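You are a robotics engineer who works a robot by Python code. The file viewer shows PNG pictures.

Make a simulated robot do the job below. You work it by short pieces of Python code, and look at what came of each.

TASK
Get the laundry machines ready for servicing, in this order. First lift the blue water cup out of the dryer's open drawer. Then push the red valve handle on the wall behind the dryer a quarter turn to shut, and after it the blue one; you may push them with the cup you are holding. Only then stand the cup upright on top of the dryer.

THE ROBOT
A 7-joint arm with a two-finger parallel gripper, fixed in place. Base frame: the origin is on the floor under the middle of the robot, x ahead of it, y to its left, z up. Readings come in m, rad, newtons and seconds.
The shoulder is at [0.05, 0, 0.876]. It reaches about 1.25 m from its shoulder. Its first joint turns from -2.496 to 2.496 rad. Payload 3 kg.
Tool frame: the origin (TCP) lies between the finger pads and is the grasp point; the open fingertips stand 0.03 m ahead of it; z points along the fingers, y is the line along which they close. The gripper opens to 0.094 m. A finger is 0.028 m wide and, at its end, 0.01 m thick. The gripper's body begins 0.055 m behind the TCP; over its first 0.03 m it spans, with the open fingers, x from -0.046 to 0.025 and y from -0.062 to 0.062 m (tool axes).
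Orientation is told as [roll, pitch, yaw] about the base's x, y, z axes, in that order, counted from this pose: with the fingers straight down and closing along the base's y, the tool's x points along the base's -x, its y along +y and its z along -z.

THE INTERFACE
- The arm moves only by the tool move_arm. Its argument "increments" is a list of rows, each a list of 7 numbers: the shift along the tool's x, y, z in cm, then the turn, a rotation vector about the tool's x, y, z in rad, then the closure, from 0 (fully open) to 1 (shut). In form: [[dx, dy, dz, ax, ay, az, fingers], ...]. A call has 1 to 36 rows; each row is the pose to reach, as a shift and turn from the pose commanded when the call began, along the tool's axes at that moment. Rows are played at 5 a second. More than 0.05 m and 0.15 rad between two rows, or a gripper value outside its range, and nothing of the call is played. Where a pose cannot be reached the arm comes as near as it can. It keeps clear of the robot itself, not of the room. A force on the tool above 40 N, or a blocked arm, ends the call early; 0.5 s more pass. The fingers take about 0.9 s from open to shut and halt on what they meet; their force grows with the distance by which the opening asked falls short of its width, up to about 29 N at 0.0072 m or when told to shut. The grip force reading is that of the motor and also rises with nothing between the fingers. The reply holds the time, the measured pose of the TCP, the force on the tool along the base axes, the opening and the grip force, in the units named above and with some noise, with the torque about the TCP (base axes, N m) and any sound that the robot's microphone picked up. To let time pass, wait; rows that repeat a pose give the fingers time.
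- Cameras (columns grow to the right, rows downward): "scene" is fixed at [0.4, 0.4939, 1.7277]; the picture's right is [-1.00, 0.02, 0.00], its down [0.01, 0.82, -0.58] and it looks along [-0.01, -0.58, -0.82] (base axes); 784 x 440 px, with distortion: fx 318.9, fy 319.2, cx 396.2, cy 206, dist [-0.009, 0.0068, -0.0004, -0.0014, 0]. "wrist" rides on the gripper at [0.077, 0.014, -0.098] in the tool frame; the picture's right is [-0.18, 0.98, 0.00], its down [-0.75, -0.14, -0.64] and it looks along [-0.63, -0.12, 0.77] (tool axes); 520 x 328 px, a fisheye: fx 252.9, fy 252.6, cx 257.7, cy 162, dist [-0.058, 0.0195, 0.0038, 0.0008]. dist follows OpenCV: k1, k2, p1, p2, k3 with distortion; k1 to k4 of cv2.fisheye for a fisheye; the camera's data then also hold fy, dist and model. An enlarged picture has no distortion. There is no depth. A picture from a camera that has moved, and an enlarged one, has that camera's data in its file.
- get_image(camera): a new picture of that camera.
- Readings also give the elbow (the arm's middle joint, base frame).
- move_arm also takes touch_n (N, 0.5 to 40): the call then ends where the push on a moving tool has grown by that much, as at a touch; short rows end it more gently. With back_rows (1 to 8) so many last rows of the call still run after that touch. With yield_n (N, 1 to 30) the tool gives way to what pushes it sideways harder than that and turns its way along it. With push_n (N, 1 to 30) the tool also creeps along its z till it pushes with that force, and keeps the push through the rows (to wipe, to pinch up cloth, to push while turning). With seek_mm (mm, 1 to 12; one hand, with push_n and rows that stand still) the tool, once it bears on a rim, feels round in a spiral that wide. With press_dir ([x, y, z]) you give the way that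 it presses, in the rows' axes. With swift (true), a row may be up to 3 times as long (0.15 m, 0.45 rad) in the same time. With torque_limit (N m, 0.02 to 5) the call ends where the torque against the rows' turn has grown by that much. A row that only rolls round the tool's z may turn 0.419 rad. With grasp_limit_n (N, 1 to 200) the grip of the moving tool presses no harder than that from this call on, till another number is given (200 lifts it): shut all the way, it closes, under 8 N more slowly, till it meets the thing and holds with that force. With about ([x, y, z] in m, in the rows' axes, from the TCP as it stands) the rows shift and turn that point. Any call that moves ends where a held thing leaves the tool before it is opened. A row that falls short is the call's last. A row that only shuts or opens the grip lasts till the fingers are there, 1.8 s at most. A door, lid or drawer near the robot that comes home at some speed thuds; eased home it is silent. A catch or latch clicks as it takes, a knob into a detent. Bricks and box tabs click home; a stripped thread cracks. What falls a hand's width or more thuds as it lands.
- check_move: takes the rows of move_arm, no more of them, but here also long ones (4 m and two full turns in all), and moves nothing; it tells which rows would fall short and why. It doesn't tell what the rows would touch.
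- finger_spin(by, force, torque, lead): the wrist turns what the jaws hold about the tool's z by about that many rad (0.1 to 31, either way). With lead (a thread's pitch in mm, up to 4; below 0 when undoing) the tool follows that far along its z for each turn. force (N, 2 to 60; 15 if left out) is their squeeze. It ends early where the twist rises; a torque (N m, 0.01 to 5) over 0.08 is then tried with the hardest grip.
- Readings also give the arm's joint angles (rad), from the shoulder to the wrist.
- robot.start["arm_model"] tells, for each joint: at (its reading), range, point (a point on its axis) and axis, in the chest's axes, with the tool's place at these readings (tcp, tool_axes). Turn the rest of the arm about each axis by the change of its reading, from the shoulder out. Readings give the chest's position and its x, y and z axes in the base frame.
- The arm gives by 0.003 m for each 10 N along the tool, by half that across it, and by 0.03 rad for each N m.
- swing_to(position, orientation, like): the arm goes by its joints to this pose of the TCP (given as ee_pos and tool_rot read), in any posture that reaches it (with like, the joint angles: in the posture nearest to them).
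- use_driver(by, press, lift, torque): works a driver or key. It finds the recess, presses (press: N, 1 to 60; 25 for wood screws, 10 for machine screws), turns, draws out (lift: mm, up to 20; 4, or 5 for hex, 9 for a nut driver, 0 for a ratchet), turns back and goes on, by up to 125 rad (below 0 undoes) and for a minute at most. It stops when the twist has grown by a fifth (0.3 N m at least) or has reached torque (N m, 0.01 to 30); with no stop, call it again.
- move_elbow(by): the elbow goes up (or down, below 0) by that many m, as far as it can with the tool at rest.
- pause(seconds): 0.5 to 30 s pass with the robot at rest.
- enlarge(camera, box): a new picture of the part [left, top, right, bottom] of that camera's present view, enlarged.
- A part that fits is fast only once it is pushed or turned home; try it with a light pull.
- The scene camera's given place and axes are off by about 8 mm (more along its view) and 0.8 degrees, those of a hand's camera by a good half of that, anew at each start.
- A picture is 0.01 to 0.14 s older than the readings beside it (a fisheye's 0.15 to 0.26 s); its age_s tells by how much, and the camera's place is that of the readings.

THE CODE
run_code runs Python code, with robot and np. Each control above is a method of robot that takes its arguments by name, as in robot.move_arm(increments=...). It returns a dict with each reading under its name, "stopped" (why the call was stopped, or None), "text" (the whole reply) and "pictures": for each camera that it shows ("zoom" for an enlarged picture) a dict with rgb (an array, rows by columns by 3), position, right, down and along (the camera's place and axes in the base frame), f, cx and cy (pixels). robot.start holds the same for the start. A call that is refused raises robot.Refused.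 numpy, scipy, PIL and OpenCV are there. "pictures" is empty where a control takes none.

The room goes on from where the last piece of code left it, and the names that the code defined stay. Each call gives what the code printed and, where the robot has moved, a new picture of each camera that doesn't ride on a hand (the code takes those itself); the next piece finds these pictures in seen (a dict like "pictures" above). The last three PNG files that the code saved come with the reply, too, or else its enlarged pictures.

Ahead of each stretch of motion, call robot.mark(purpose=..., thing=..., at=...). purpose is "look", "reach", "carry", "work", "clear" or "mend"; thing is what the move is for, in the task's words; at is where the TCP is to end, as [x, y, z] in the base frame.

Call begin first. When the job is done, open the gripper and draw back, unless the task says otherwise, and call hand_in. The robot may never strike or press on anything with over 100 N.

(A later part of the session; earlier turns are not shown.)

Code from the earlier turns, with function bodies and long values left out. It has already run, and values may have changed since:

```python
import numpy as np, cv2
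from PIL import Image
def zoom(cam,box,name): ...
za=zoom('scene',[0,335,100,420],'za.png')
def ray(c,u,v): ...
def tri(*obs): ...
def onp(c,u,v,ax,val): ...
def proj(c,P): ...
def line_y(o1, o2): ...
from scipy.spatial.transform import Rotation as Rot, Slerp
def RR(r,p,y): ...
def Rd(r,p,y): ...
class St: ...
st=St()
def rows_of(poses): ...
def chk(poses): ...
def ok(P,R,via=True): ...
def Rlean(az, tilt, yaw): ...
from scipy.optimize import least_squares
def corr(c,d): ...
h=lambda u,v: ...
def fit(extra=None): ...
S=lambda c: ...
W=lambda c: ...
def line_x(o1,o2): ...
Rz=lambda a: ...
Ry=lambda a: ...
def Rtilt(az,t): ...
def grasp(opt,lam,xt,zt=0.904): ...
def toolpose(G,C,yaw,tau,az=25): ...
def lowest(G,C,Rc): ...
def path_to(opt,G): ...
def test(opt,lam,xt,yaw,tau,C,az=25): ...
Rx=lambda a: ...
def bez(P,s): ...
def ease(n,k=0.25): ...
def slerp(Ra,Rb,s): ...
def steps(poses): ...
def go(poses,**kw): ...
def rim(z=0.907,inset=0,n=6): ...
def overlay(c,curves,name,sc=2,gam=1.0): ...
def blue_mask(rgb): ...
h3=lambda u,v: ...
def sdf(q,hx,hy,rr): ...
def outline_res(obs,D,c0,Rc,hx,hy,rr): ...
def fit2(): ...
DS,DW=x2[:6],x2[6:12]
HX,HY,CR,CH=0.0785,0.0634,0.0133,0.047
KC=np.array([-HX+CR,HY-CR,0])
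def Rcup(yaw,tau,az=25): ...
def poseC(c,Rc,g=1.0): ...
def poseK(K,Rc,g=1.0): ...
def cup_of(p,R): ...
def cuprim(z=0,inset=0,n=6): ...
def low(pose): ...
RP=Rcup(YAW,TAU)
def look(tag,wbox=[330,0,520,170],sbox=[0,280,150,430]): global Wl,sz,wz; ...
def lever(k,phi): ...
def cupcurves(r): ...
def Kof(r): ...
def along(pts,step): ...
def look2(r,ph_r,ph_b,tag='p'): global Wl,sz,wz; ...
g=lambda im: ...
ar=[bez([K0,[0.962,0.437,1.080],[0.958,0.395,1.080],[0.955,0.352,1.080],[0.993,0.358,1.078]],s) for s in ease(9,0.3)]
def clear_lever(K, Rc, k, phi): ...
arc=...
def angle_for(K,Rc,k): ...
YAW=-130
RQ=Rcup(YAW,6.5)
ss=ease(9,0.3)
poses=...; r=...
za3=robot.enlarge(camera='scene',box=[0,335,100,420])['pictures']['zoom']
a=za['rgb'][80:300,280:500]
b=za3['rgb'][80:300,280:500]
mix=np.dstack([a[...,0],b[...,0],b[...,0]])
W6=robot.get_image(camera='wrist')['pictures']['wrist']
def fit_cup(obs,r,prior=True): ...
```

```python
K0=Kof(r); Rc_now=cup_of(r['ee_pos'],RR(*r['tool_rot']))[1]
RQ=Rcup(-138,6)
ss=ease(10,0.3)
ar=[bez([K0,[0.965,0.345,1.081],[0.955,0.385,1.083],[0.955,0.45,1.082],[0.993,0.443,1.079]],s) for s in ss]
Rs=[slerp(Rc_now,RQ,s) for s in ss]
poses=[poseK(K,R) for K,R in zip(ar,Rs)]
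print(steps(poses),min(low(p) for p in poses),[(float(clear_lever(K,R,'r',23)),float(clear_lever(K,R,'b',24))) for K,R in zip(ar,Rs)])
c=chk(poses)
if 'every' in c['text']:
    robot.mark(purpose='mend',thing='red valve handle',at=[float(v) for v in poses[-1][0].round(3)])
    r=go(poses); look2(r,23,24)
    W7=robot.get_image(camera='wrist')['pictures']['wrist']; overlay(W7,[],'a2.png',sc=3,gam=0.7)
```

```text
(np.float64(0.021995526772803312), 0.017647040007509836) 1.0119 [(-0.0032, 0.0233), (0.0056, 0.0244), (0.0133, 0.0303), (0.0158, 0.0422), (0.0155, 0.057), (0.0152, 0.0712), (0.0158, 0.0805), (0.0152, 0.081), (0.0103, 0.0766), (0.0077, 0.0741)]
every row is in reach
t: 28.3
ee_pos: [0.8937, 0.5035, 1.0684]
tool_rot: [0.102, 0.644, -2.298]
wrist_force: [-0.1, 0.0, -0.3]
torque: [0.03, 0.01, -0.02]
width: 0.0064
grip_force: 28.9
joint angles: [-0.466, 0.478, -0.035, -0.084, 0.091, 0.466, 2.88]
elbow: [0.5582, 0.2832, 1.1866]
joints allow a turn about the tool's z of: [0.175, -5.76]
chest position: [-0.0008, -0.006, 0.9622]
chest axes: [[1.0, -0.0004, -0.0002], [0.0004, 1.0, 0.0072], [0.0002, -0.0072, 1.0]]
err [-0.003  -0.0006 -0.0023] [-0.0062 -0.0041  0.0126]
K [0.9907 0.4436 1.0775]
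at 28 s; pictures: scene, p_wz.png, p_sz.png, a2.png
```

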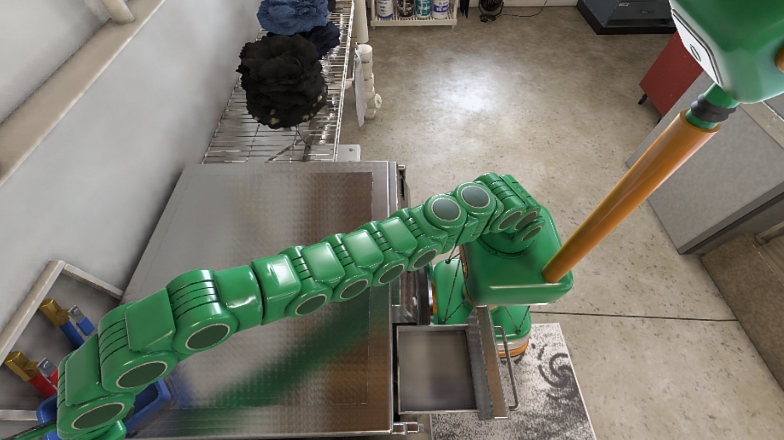

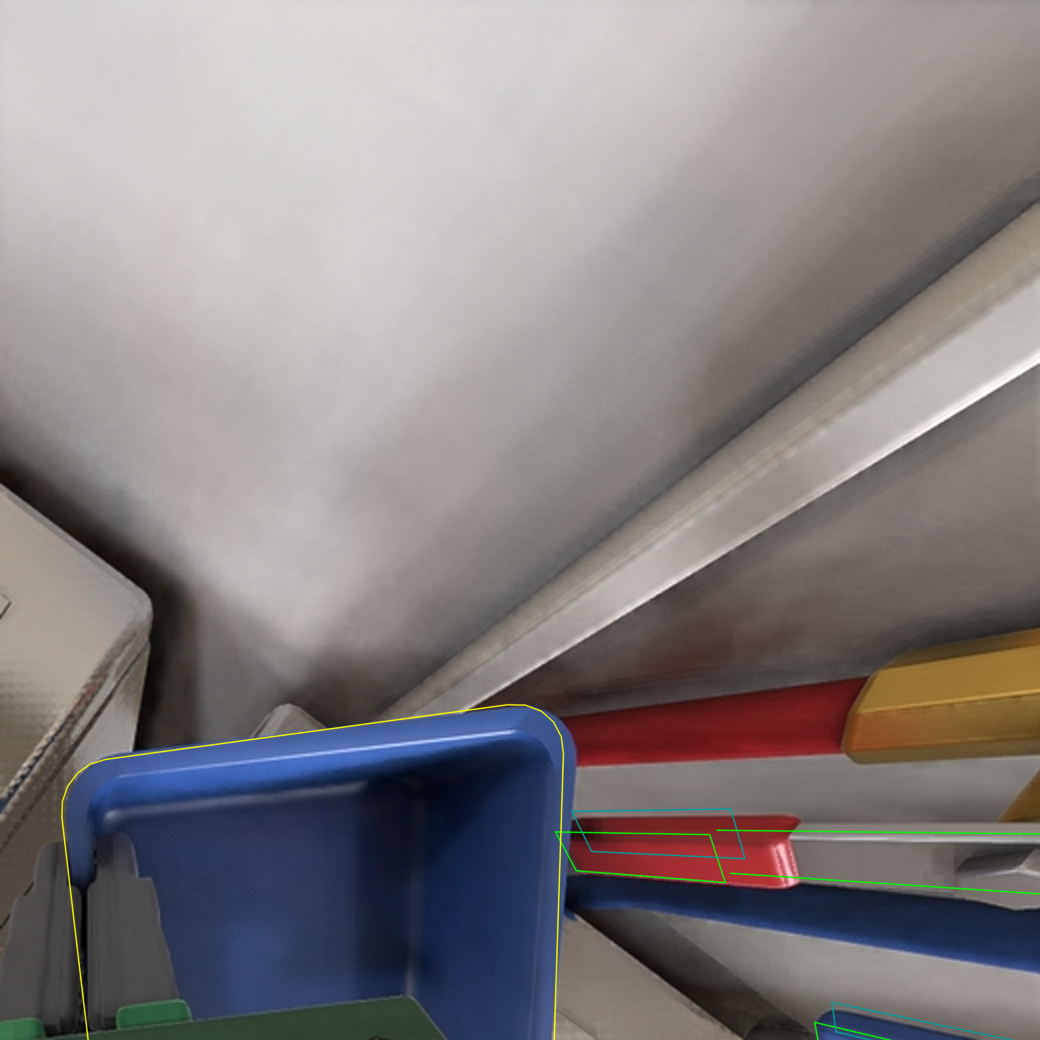

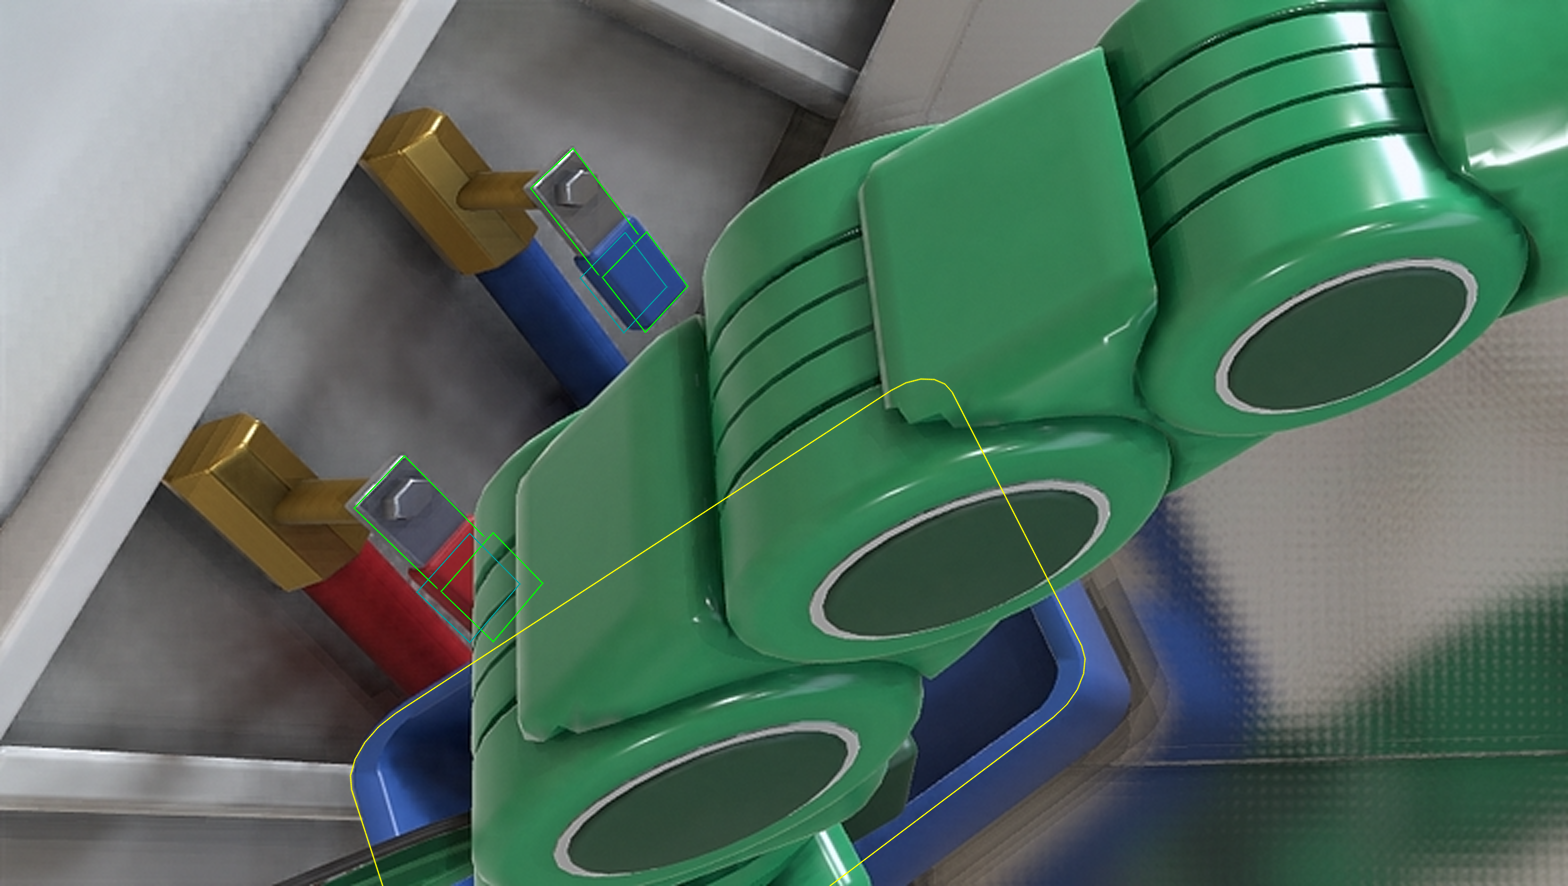

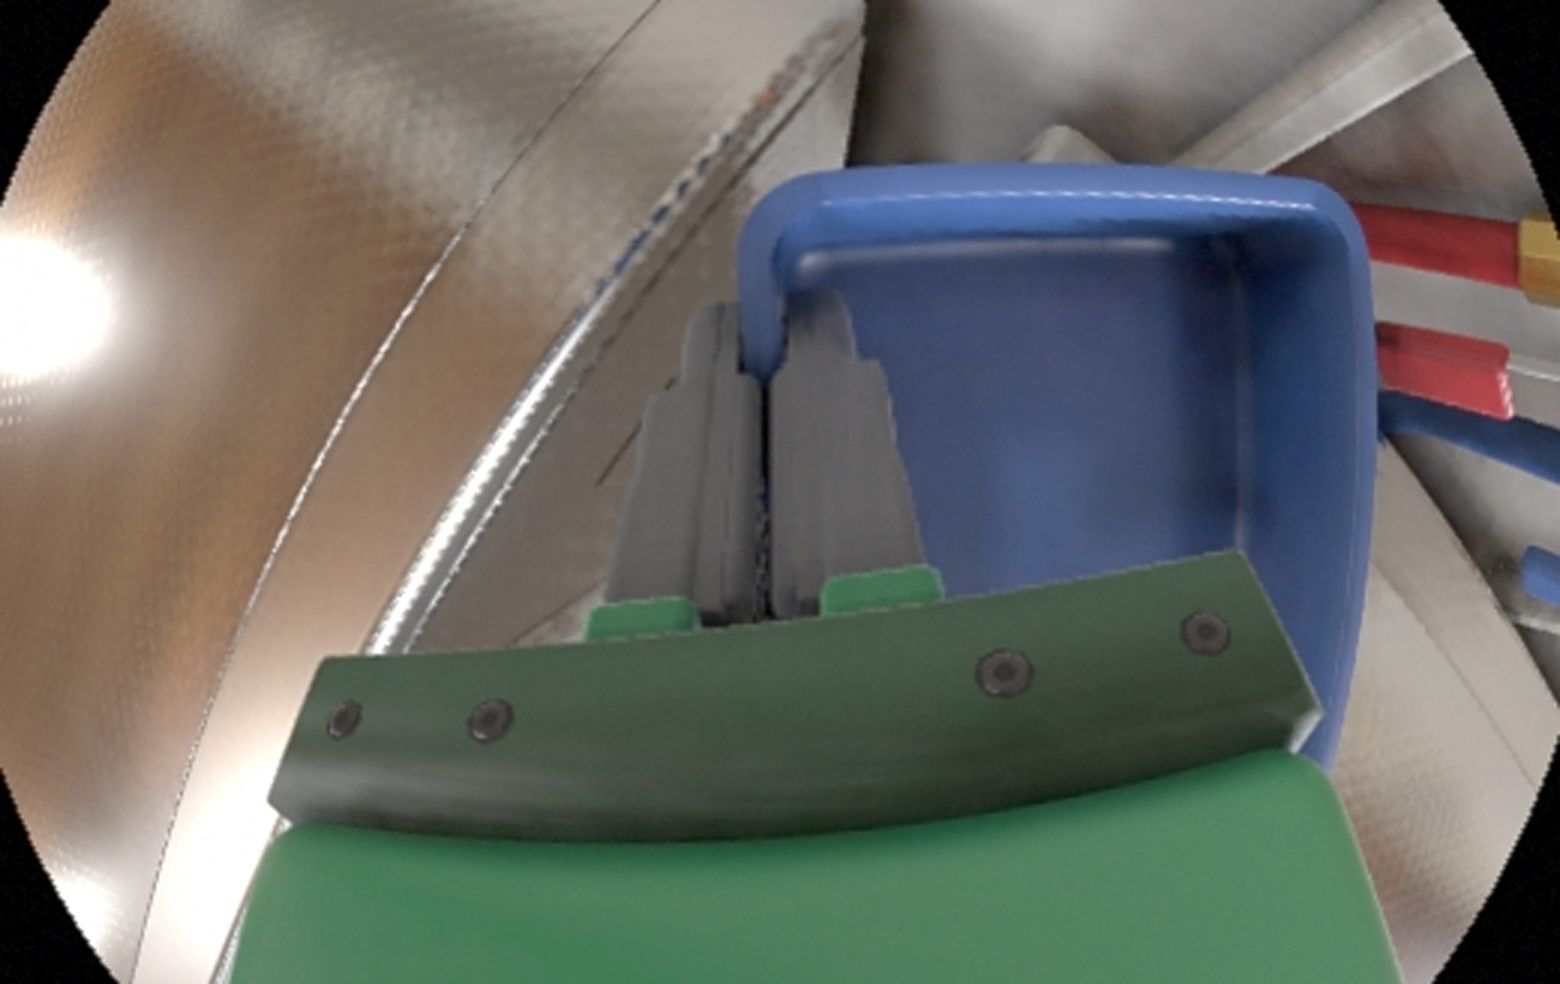

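```python
c,Rc,p,R=fit_cup([('w',W7,[h3(*q) for q in [(738,270),(757,207),(820,172),(950,164),(1100,163),(1250,173),(1335,190),(1366,245),(1377,400),(1372,550),(1352,690),(1335,765)]]),
 ('s',sz,[h(*q) for q in [(353,780),(380,732),(420,702),(468,672),(368,830),(1045,600),(1080,660),(1060,705),(980,768),(870,842)]])],r)
tcp_c=Rc.T@(p-c); Rt_c=Rc.T@R
st.p=np.array(r['ee_pos']); st.R=RR(*r['tool_rot'])
def kpath(W_,step):
    # rows of (x,y,z,yaw,tau)
    W_=np.array(W_,float); d=np.r_[0,np.cumsum(np.linalg.norm(np.diff(W_[:,:3],axis=0),axis=1))]
    n=max(1,int(np.ceil(d[-1]/step))); s=np.linspace(0,d[-1],n+1)[1:]
    Q=np.array([np.interp(s,d,W_[:,i]) for i in range(5)]).T
    return [poseK(q[:3],Rcup(q[3],q[4])) for q in Q]
print(Kof(r),Rot.from_matrix(Rc@Rcup(-138,6).T).as_rotvec(degrees=True).round(2))
poses=kpath([[*Kof(r),-138,6],[0.995,0.432,1.075,-138,5],[0.996,0.42,1.070,-138,3.5],[0.996,0.405,1.067,-138,2],[0.996,0.39,1.067,-138,1.5]],0.005)
print(steps(poses),[low(p) for p in poses]); c=chk(poses)
if 'every' in c['text']:
    robot.mark(purpose='work',thing='red valve handle',at=[float(v) for v in poseK([0.996,0.358,1.088],Rcup(-138,1.5))[0].round(3)])
    r=go(poses,touch_n=14); look2(r,-20,24)
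```

```text
cost 52.6 shift [-0.0006  0.0004  0.0032] rot deg (cup axes) [-1.8  -0.01 -0.67] K [0.991  0.4424 1.0772] low 1.0159
[0.991  0.4424 1.0772] [1.02 1.01 0.23]
(np.float64(0.005869030654198151), 0.024033150580985464) [1.0134, 1.0137, 1.0136, 1.0133, 1.013, 1.0134, 1.0139, 1.0143, 1.0147, 1.0152, 1.0157]
every row is in reach
t: 31.0
ee_pos: [0.8982, 0.4536, 1.0608]
tool_rot: [0.089, 0.571, -2.304]
wrist_force: [-6.3, 3.9, -1.1]
torque: [0.11, 0.08, -0.04]
width: 0.0064
grip_force: 29.3
joint angles: [-0.559, 0.438, 0.059, -0.021, 0.094, 0.45, 2.77]
elbow: [0.5552, 0.2609, 1.22]
joints allow a turn about the tool's z of: [0.175, -5.76]
chest position: [-0.0009, -0.0059, 0.9622]
chest axes: [[1.0, -0.0004, -0.0001], [0.0004, 1.0, 0.0071], [0.0001, -0.0071, 1.0]]
err [-0.0003  0.0026  0.0006] [0.0041 0.0033 0.0043]
K [0.996 0.393 1.067]
at 31 s; pictures: scene, p_wz.png, p_sz.png
```

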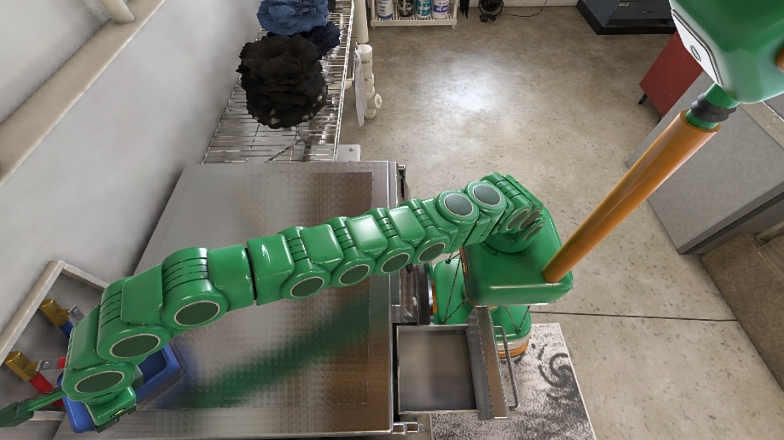

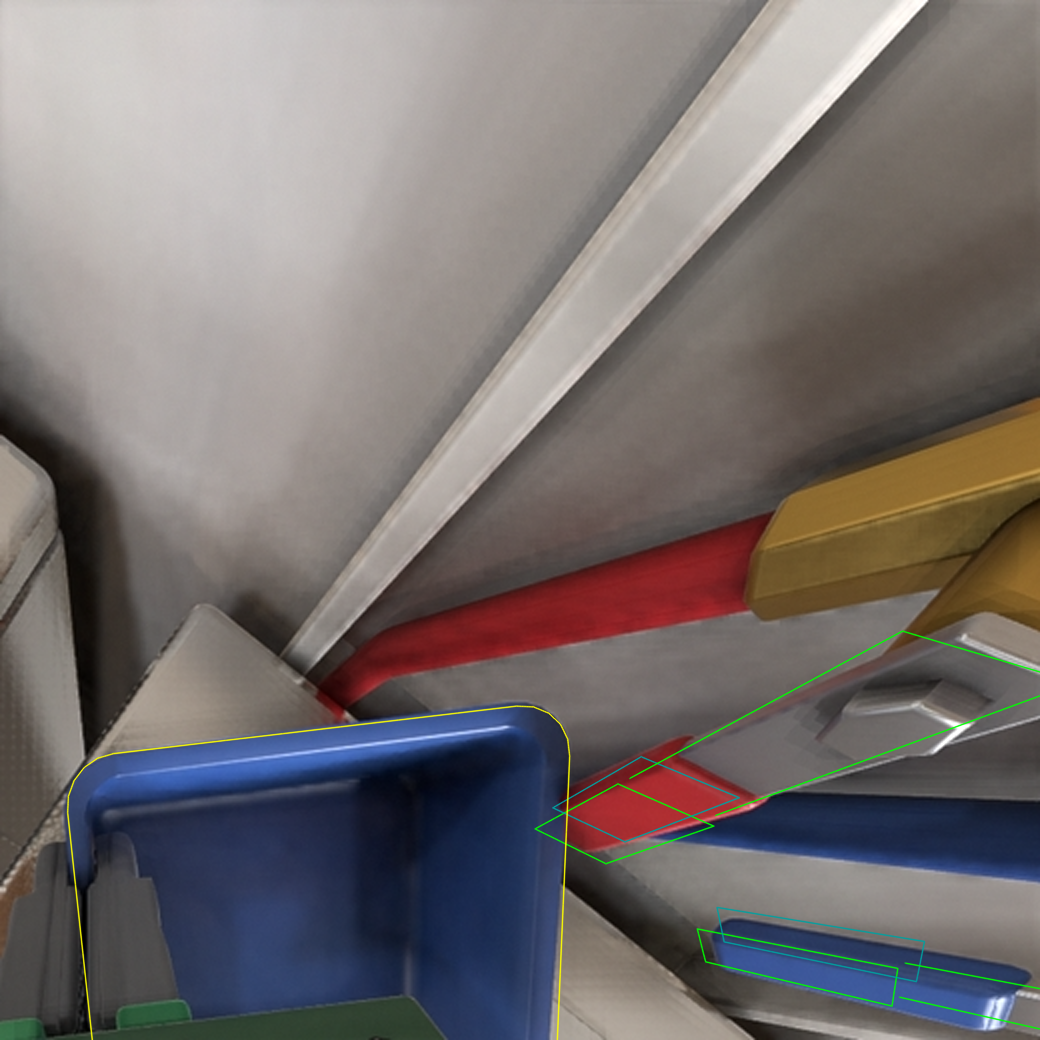

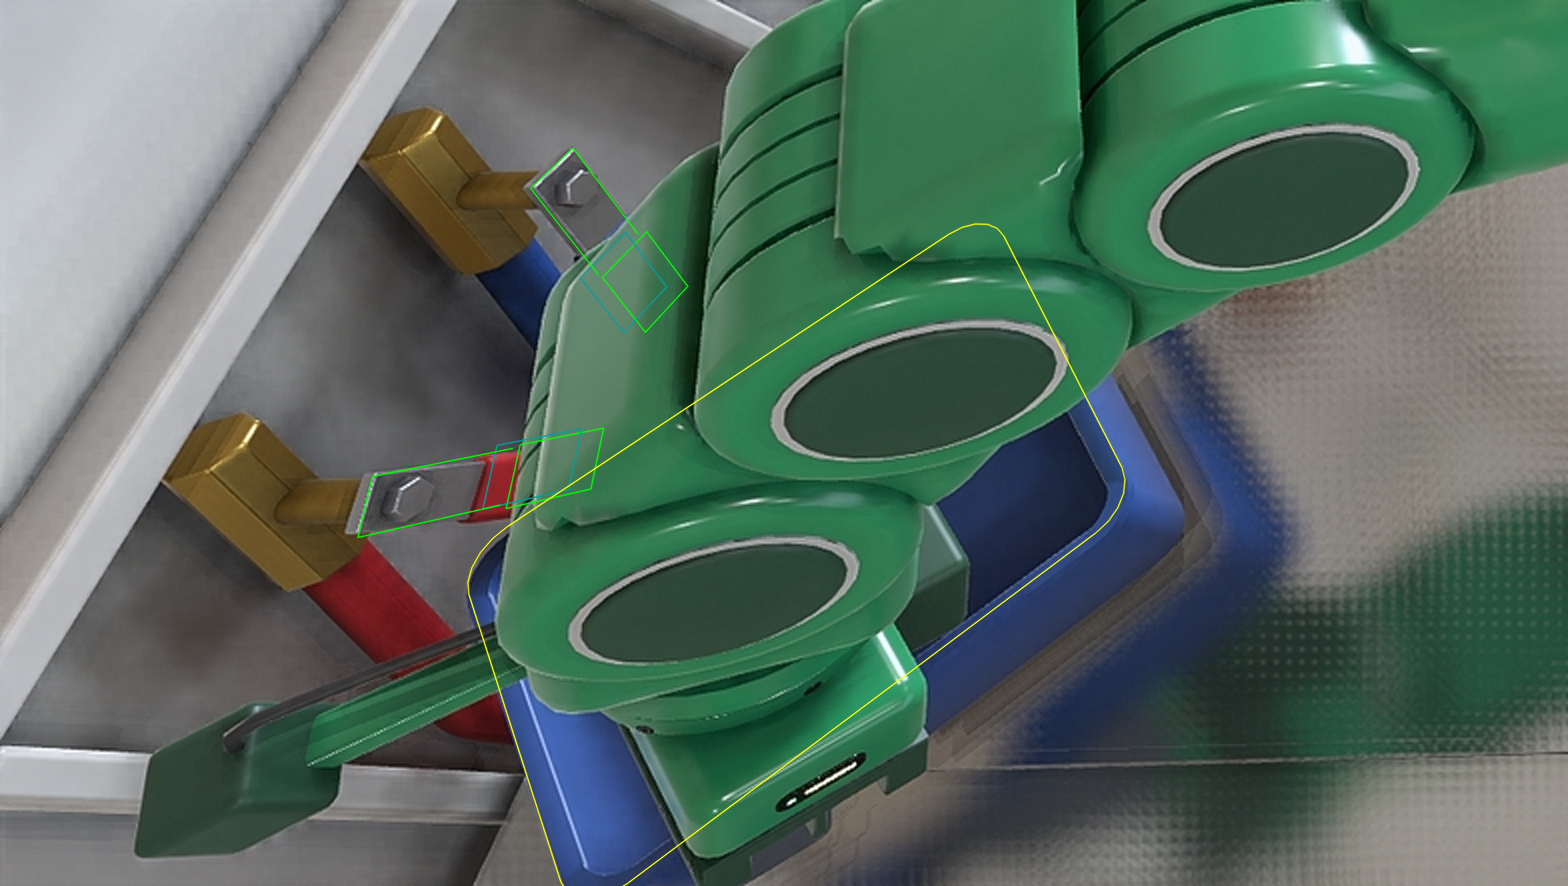

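```python
poses=kpath([[0.996,0.39,1.067,-138,1.5],[0.996,0.380,1.072,-138,1.5],[0.996,0.369,1.080,-138,1.5],[0.996,0.363,1.087,-138,1.5],[0.996,0.358,1.094,-138,1.5]],0.005)
print(steps(poses)); c=chk(poses)
if 'every' in c['text']:
    r=go(poses,touch_n=8); look2(r,-66,24)
```

```text
(np.float64(0.004733742235618965), 0.0)
every row is in reach
t: 33.2
ee_pos: [0.8982, 0.4229, 1.0879]
tool_rot: [0.074, 0.568, -2.309]
wrist_force: [-2.9, 3.6, -5.6]
torque: [0.36, 0.41, 0.1]
width: 0.007
grip_force: 28.6
joint angles: [-0.545, 0.415, 0.075, -0.005, 0.113, 0.456, 2.724]
elbow: [0.5546, 0.242, 1.2474]
joints allow a turn about the tool's z of: [0.175, -5.76]
chest position: [-0.0008, -0.0059, 0.9622]
chest axes: [[1.0, -0.0004, -0.0002], [0.0004, 1.0, 0.0071], [0.0002, -0.0071, 1.0]]
err [-0.0003  0.0039  0.0007] [0.0103 0.0147 0.0074]
K [0.9963 0.3625 1.0926]
at 33 s; pictures: scene, p_wz.png, p_sz.png
```

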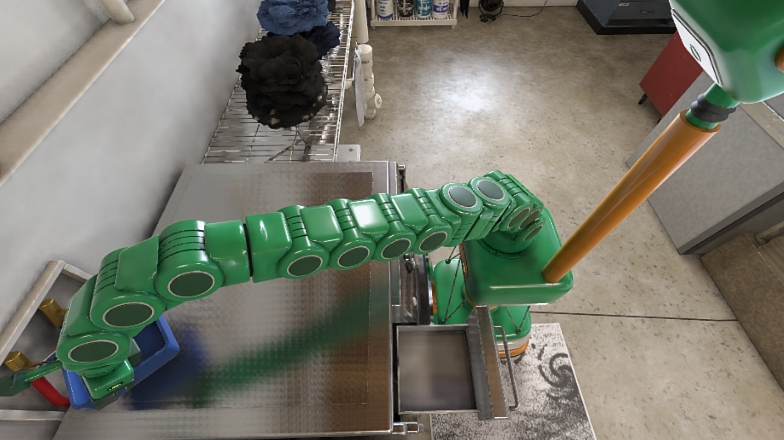

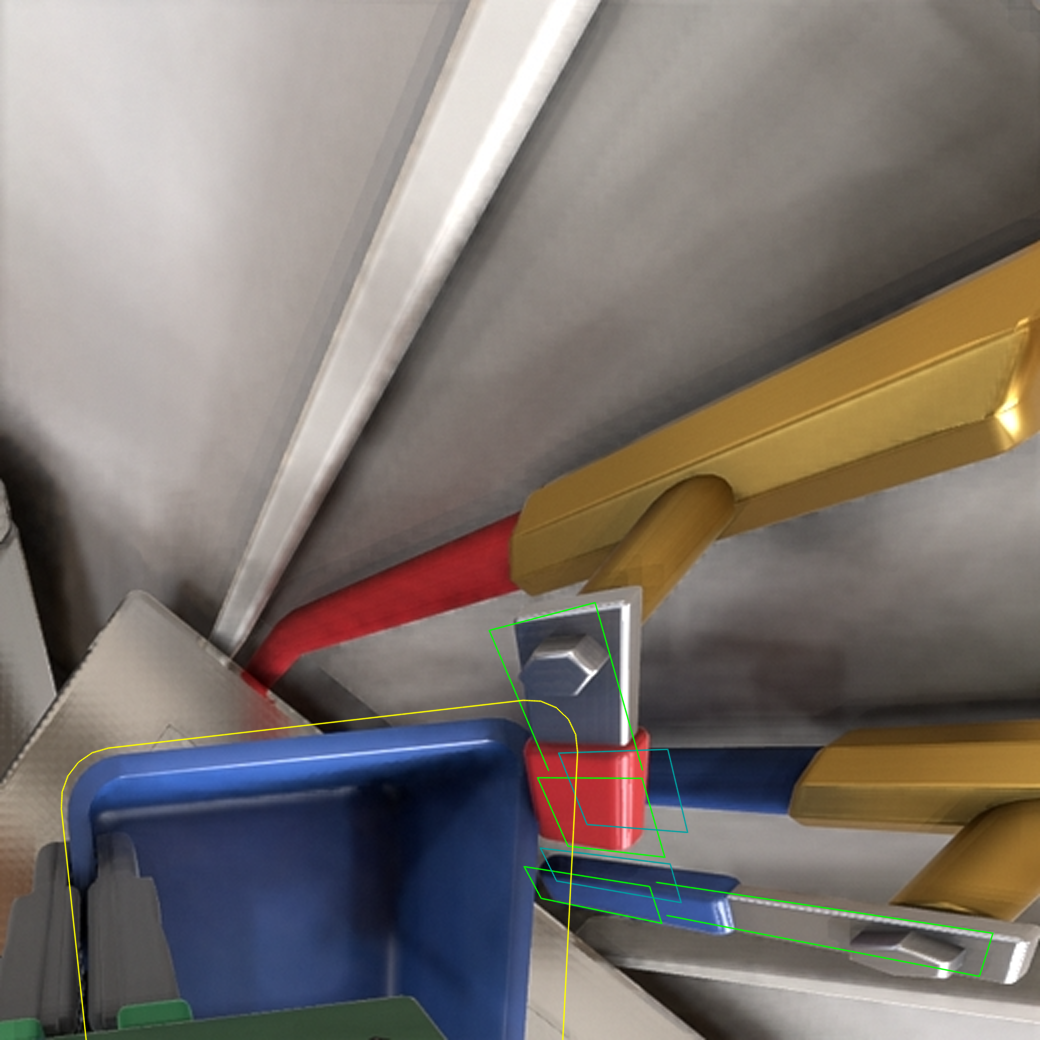

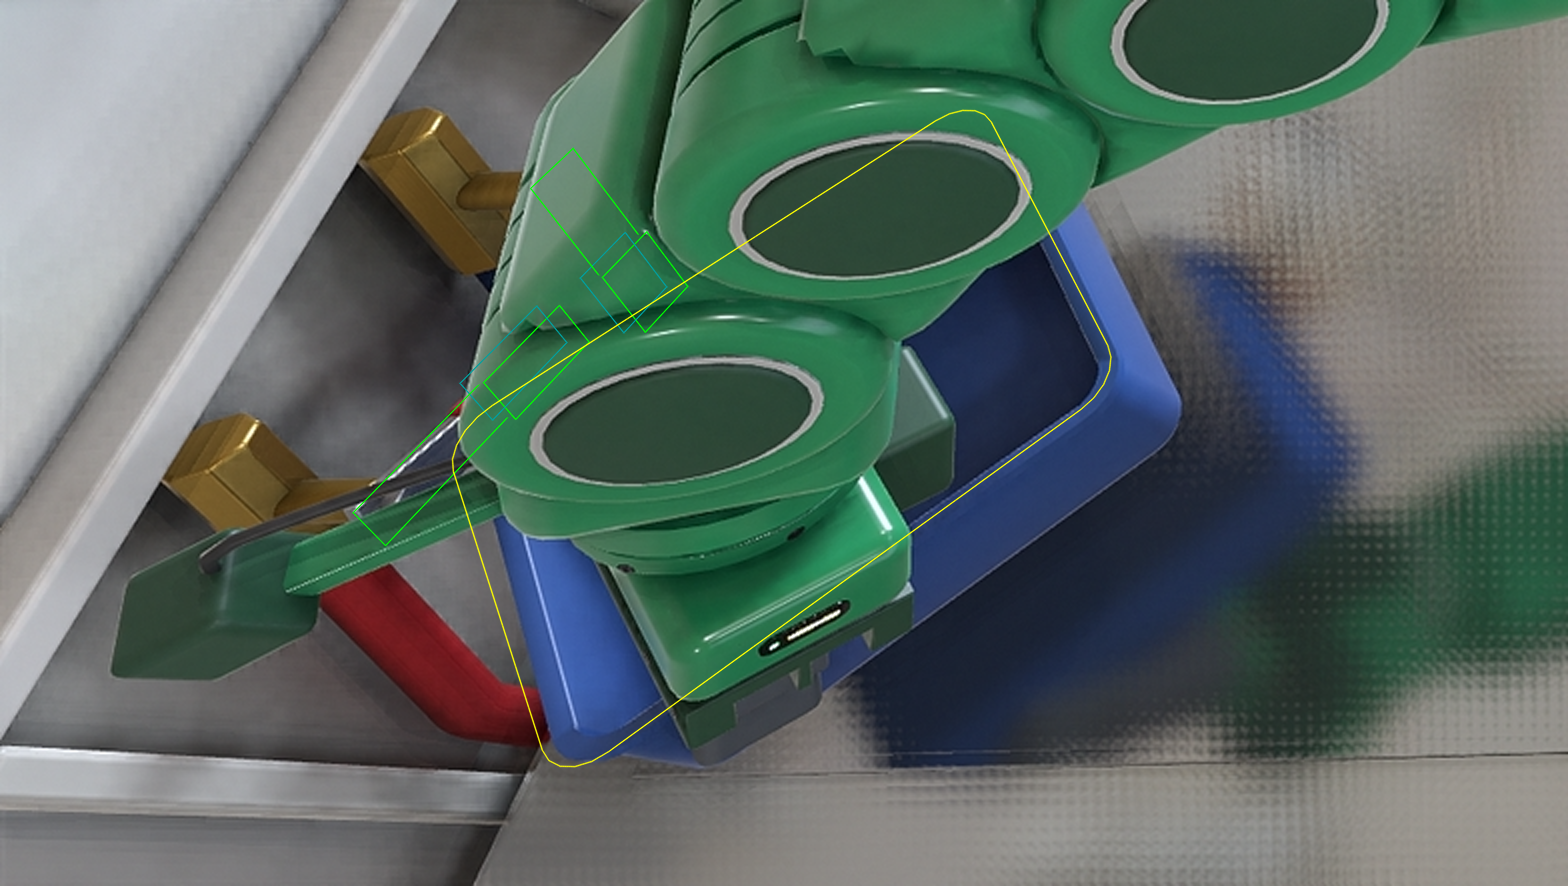

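```python
def plane_angle(c,a,b,x=0.9958):
    A=onp(c,*a,0,x);B=onp(c,*b,0,x); d=B-A
    return A,B,round(float(np.degrees(np.arctan2(d[1],-d[2]))),1)
print(plane_angle(W(wz),h(516,624),h(530,738)))
print(plane_angle(W(wz),h(622,608),h(621,742)))
print('nut->tip',plane_angle(W(wz),h(575,650),h(586,846),x=0.9935))
W8=robot.get_image(camera='wrist')['pictures']['wrist']
wz2=robot.enlarge(camera='wrist',box=[425,50,495,140])['pictures']['zoom']
overlay(W(wz2),lever('r',-55)+lever('b',24),'a3.png')
_=fit_cup([('w',wz,[h(*q) for q in [(70,830),(85,780),(120,755),(300,737),(480,719),(520,730),(536,900),(527,1030)]]),
 ('s',sz,[h(*q) for q in [(498,525),(545,720),(565,757),(1050,240),(1107,360),(1090,402),(930,510)]])],r)
```

```text
(array([0.9958, 0.3924, 1.1162]), array([0.9958, 0.3673, 1.0991]), -55.7)
(array([0.9958, 0.3846, 1.1285]), array([0.9958, 0.3587, 1.1117]), -57.0)
nut->tip (array([0.9935, 0.3829, 1.1217]), array([0.9935, 0.3315, 1.0877]), -56.5)
cost 25.9 shift [ 0.0002  0.0008 -0.0026] rot deg (cup axes) [-4.09 -1.39 -0.54] K [0.997  0.3607 1.0814] low 1.0337
at 33 s; pictures: a3.png
```

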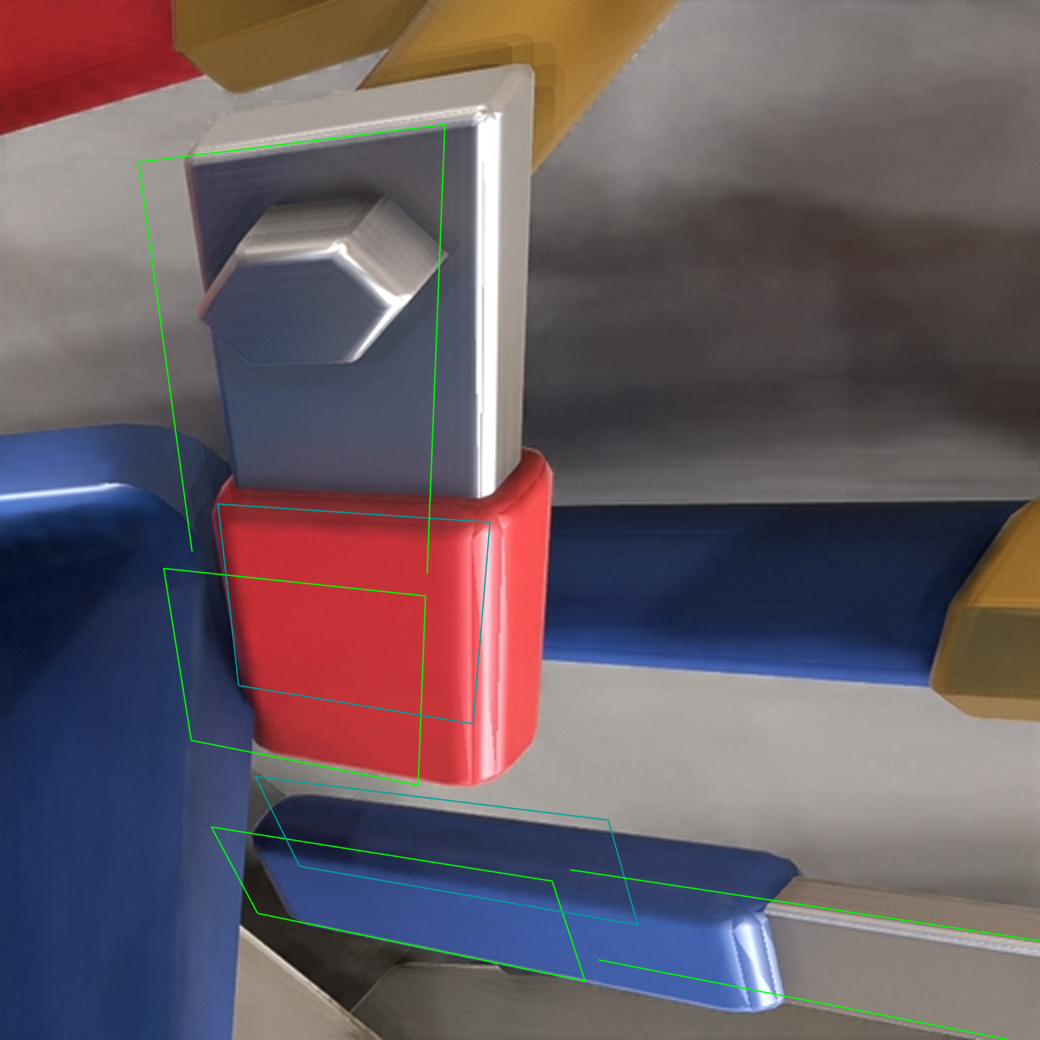

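```python
poses=kpath([[0.996,0.358,1.094,-138,1.5],[0.996,0.3555,1.099,-138,1.5],[0.996,0.3535,1.105,-138,1.5]],0.004)
r=go(poses,touch_n=5)
wz=robot.enlarge(camera='wrist',box=[410,40,510,160])['pictures']['zoom']
overlay(W(wz),lever('r',-65.5)+lever('b',24)+cupcurves(r),'a3.png'); print(Kof(r))
```

```text
t: 34.6
ee_pos: [0.8973, 0.42, 1.0951]
tool_rot: [0.043, 0.57, -2.315]
wrist_force: [-0.7, 0.4, -4.4]
torque: [0.24, 0.3, 0.03]
width: 0.0068
grip_force: 28.7
joint angles: [-0.539, 0.422, 0.08, -0.023, 0.145, 0.476, 2.717]
elbow: [0.556, 0.2325, 1.2493]
joints allow a turn about the tool's z of: [0.175, -5.76]
chest position: [-0.0008, -0.006, 0.9622]
chest axes: [[1.0, -0.0004, -0.0002], [0.0004, 1.0, 0.0072], [0.0002, -0.0072, 1.0]]
stopped in row 3: the force on the tool changed by as much as was asked; the commanded pose now lies on the row's line, as far along as the tool got
err [-0.0012  0.0055 -0.0031] [0.0294 0.0326 0.0181]
[0.9961 0.3606 1.0969]
at 35 s; pictures: scene, a3.png
```

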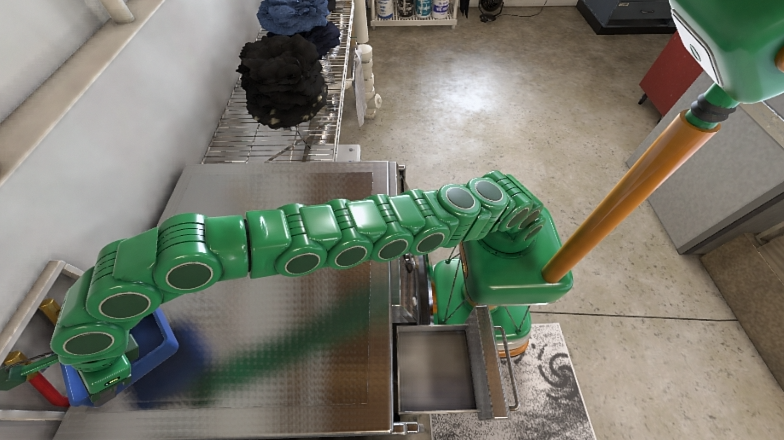

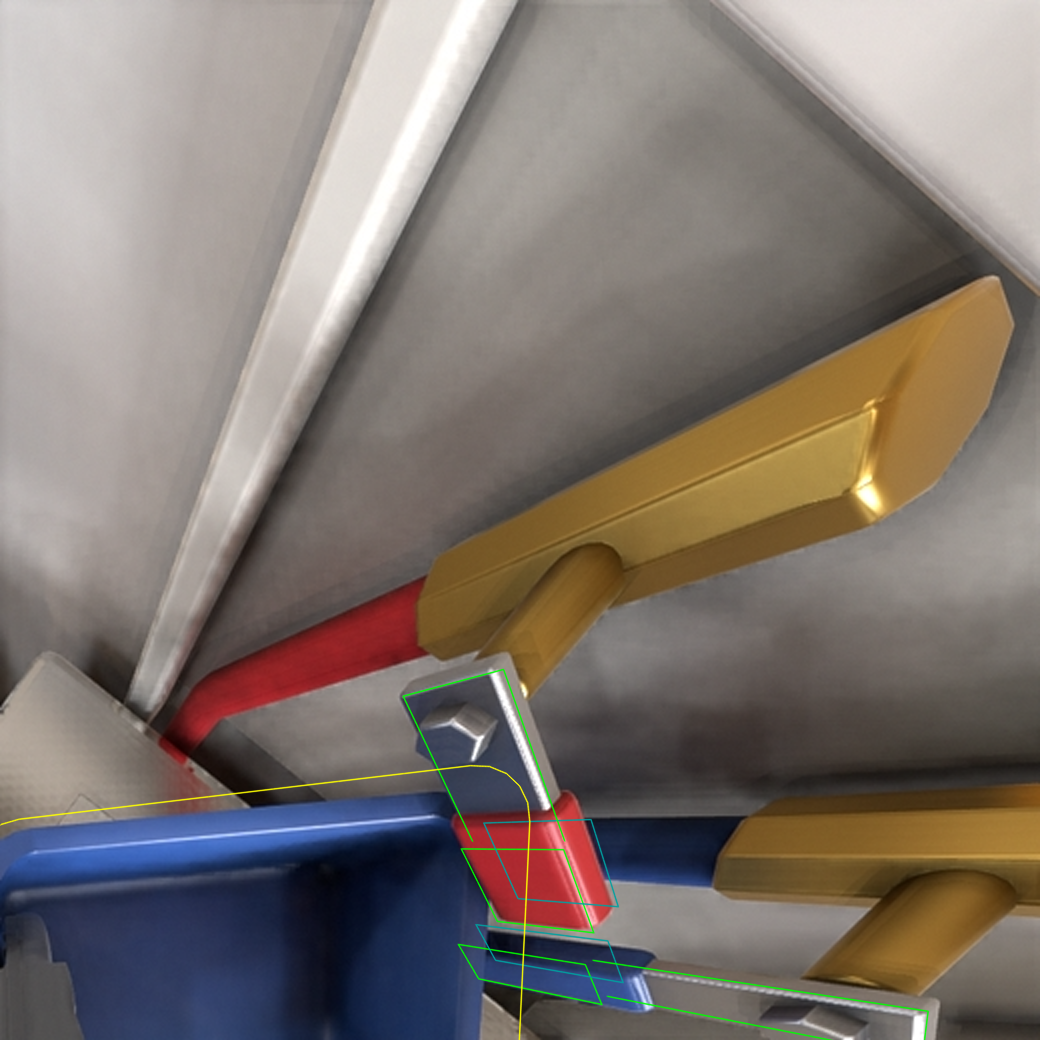

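```python
print(plane_angle(W(wz),h(403,697),h(457,812)),plane_angle(W(wz),h(497,674),h(543,808)))
K0=Kof(r); Rc_now=cup_of(r['ee_pos'],RR(*r['tool_rot']))[1]; RB=Rcup(-138,1.5)
poses=[poseK(bez([K0,[0.996,0.362,1.078],[0.996,0.354,1.073]],s),slerp(Rc_now,RB,s)) for s in ease(4,0.4)]
robot.mark(purpose='reach',thing='blue valve handle',at=[float(v) for v in poses[-1][0].round(3)])
r=go(poses); look2(r,-65.5,24)
W9=robot.get_image(camera='wrist')['pictures']['wrist']; overlay(W9,[],'a2.png',sc=3,gam=0.7)
```

```text
(array([0.9958, 0.3943, 1.112 ]), array([0.9958, 0.3658, 1.0988]), -65.1) (array([0.9958, 0.3877, 1.1256]), array([0.9958, 0.3595, 1.1123]), -64.7)
t: 36.0
ee_pos: [0.8988, 0.4141, 1.0682]
tool_rot: [0.115, 0.566, -2.3]
wrist_force: [-0.5, -0.7, -2.2]
torque: [0.03, 0.01, -0.02]
width: 0.0062
grip_force: 29.2
joint angles: [-0.546, 0.391, 0.075, 0.047, 0.072, 0.405, 2.717]
elbow: [0.5476, 0.2355, 1.2623]
joints allow a turn about the tool's z of: [0.349, -5.934]
chest position: [-0.0008, -0.006, 0.9623]
chest axes: [[1.0, -0.0004, -0.0002], [0.0004, 1.0, 0.0072], [0.0002, -0.0072, 1.0]]
err [ 0.0003 -0.0009  0.002 ] [-0.0143 -0.0096 -0.0057]
K [0.9959 0.3526 1.0768]
at 36 s; pictures: scene, p_wz.png, p_sz.png, a2.png
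```

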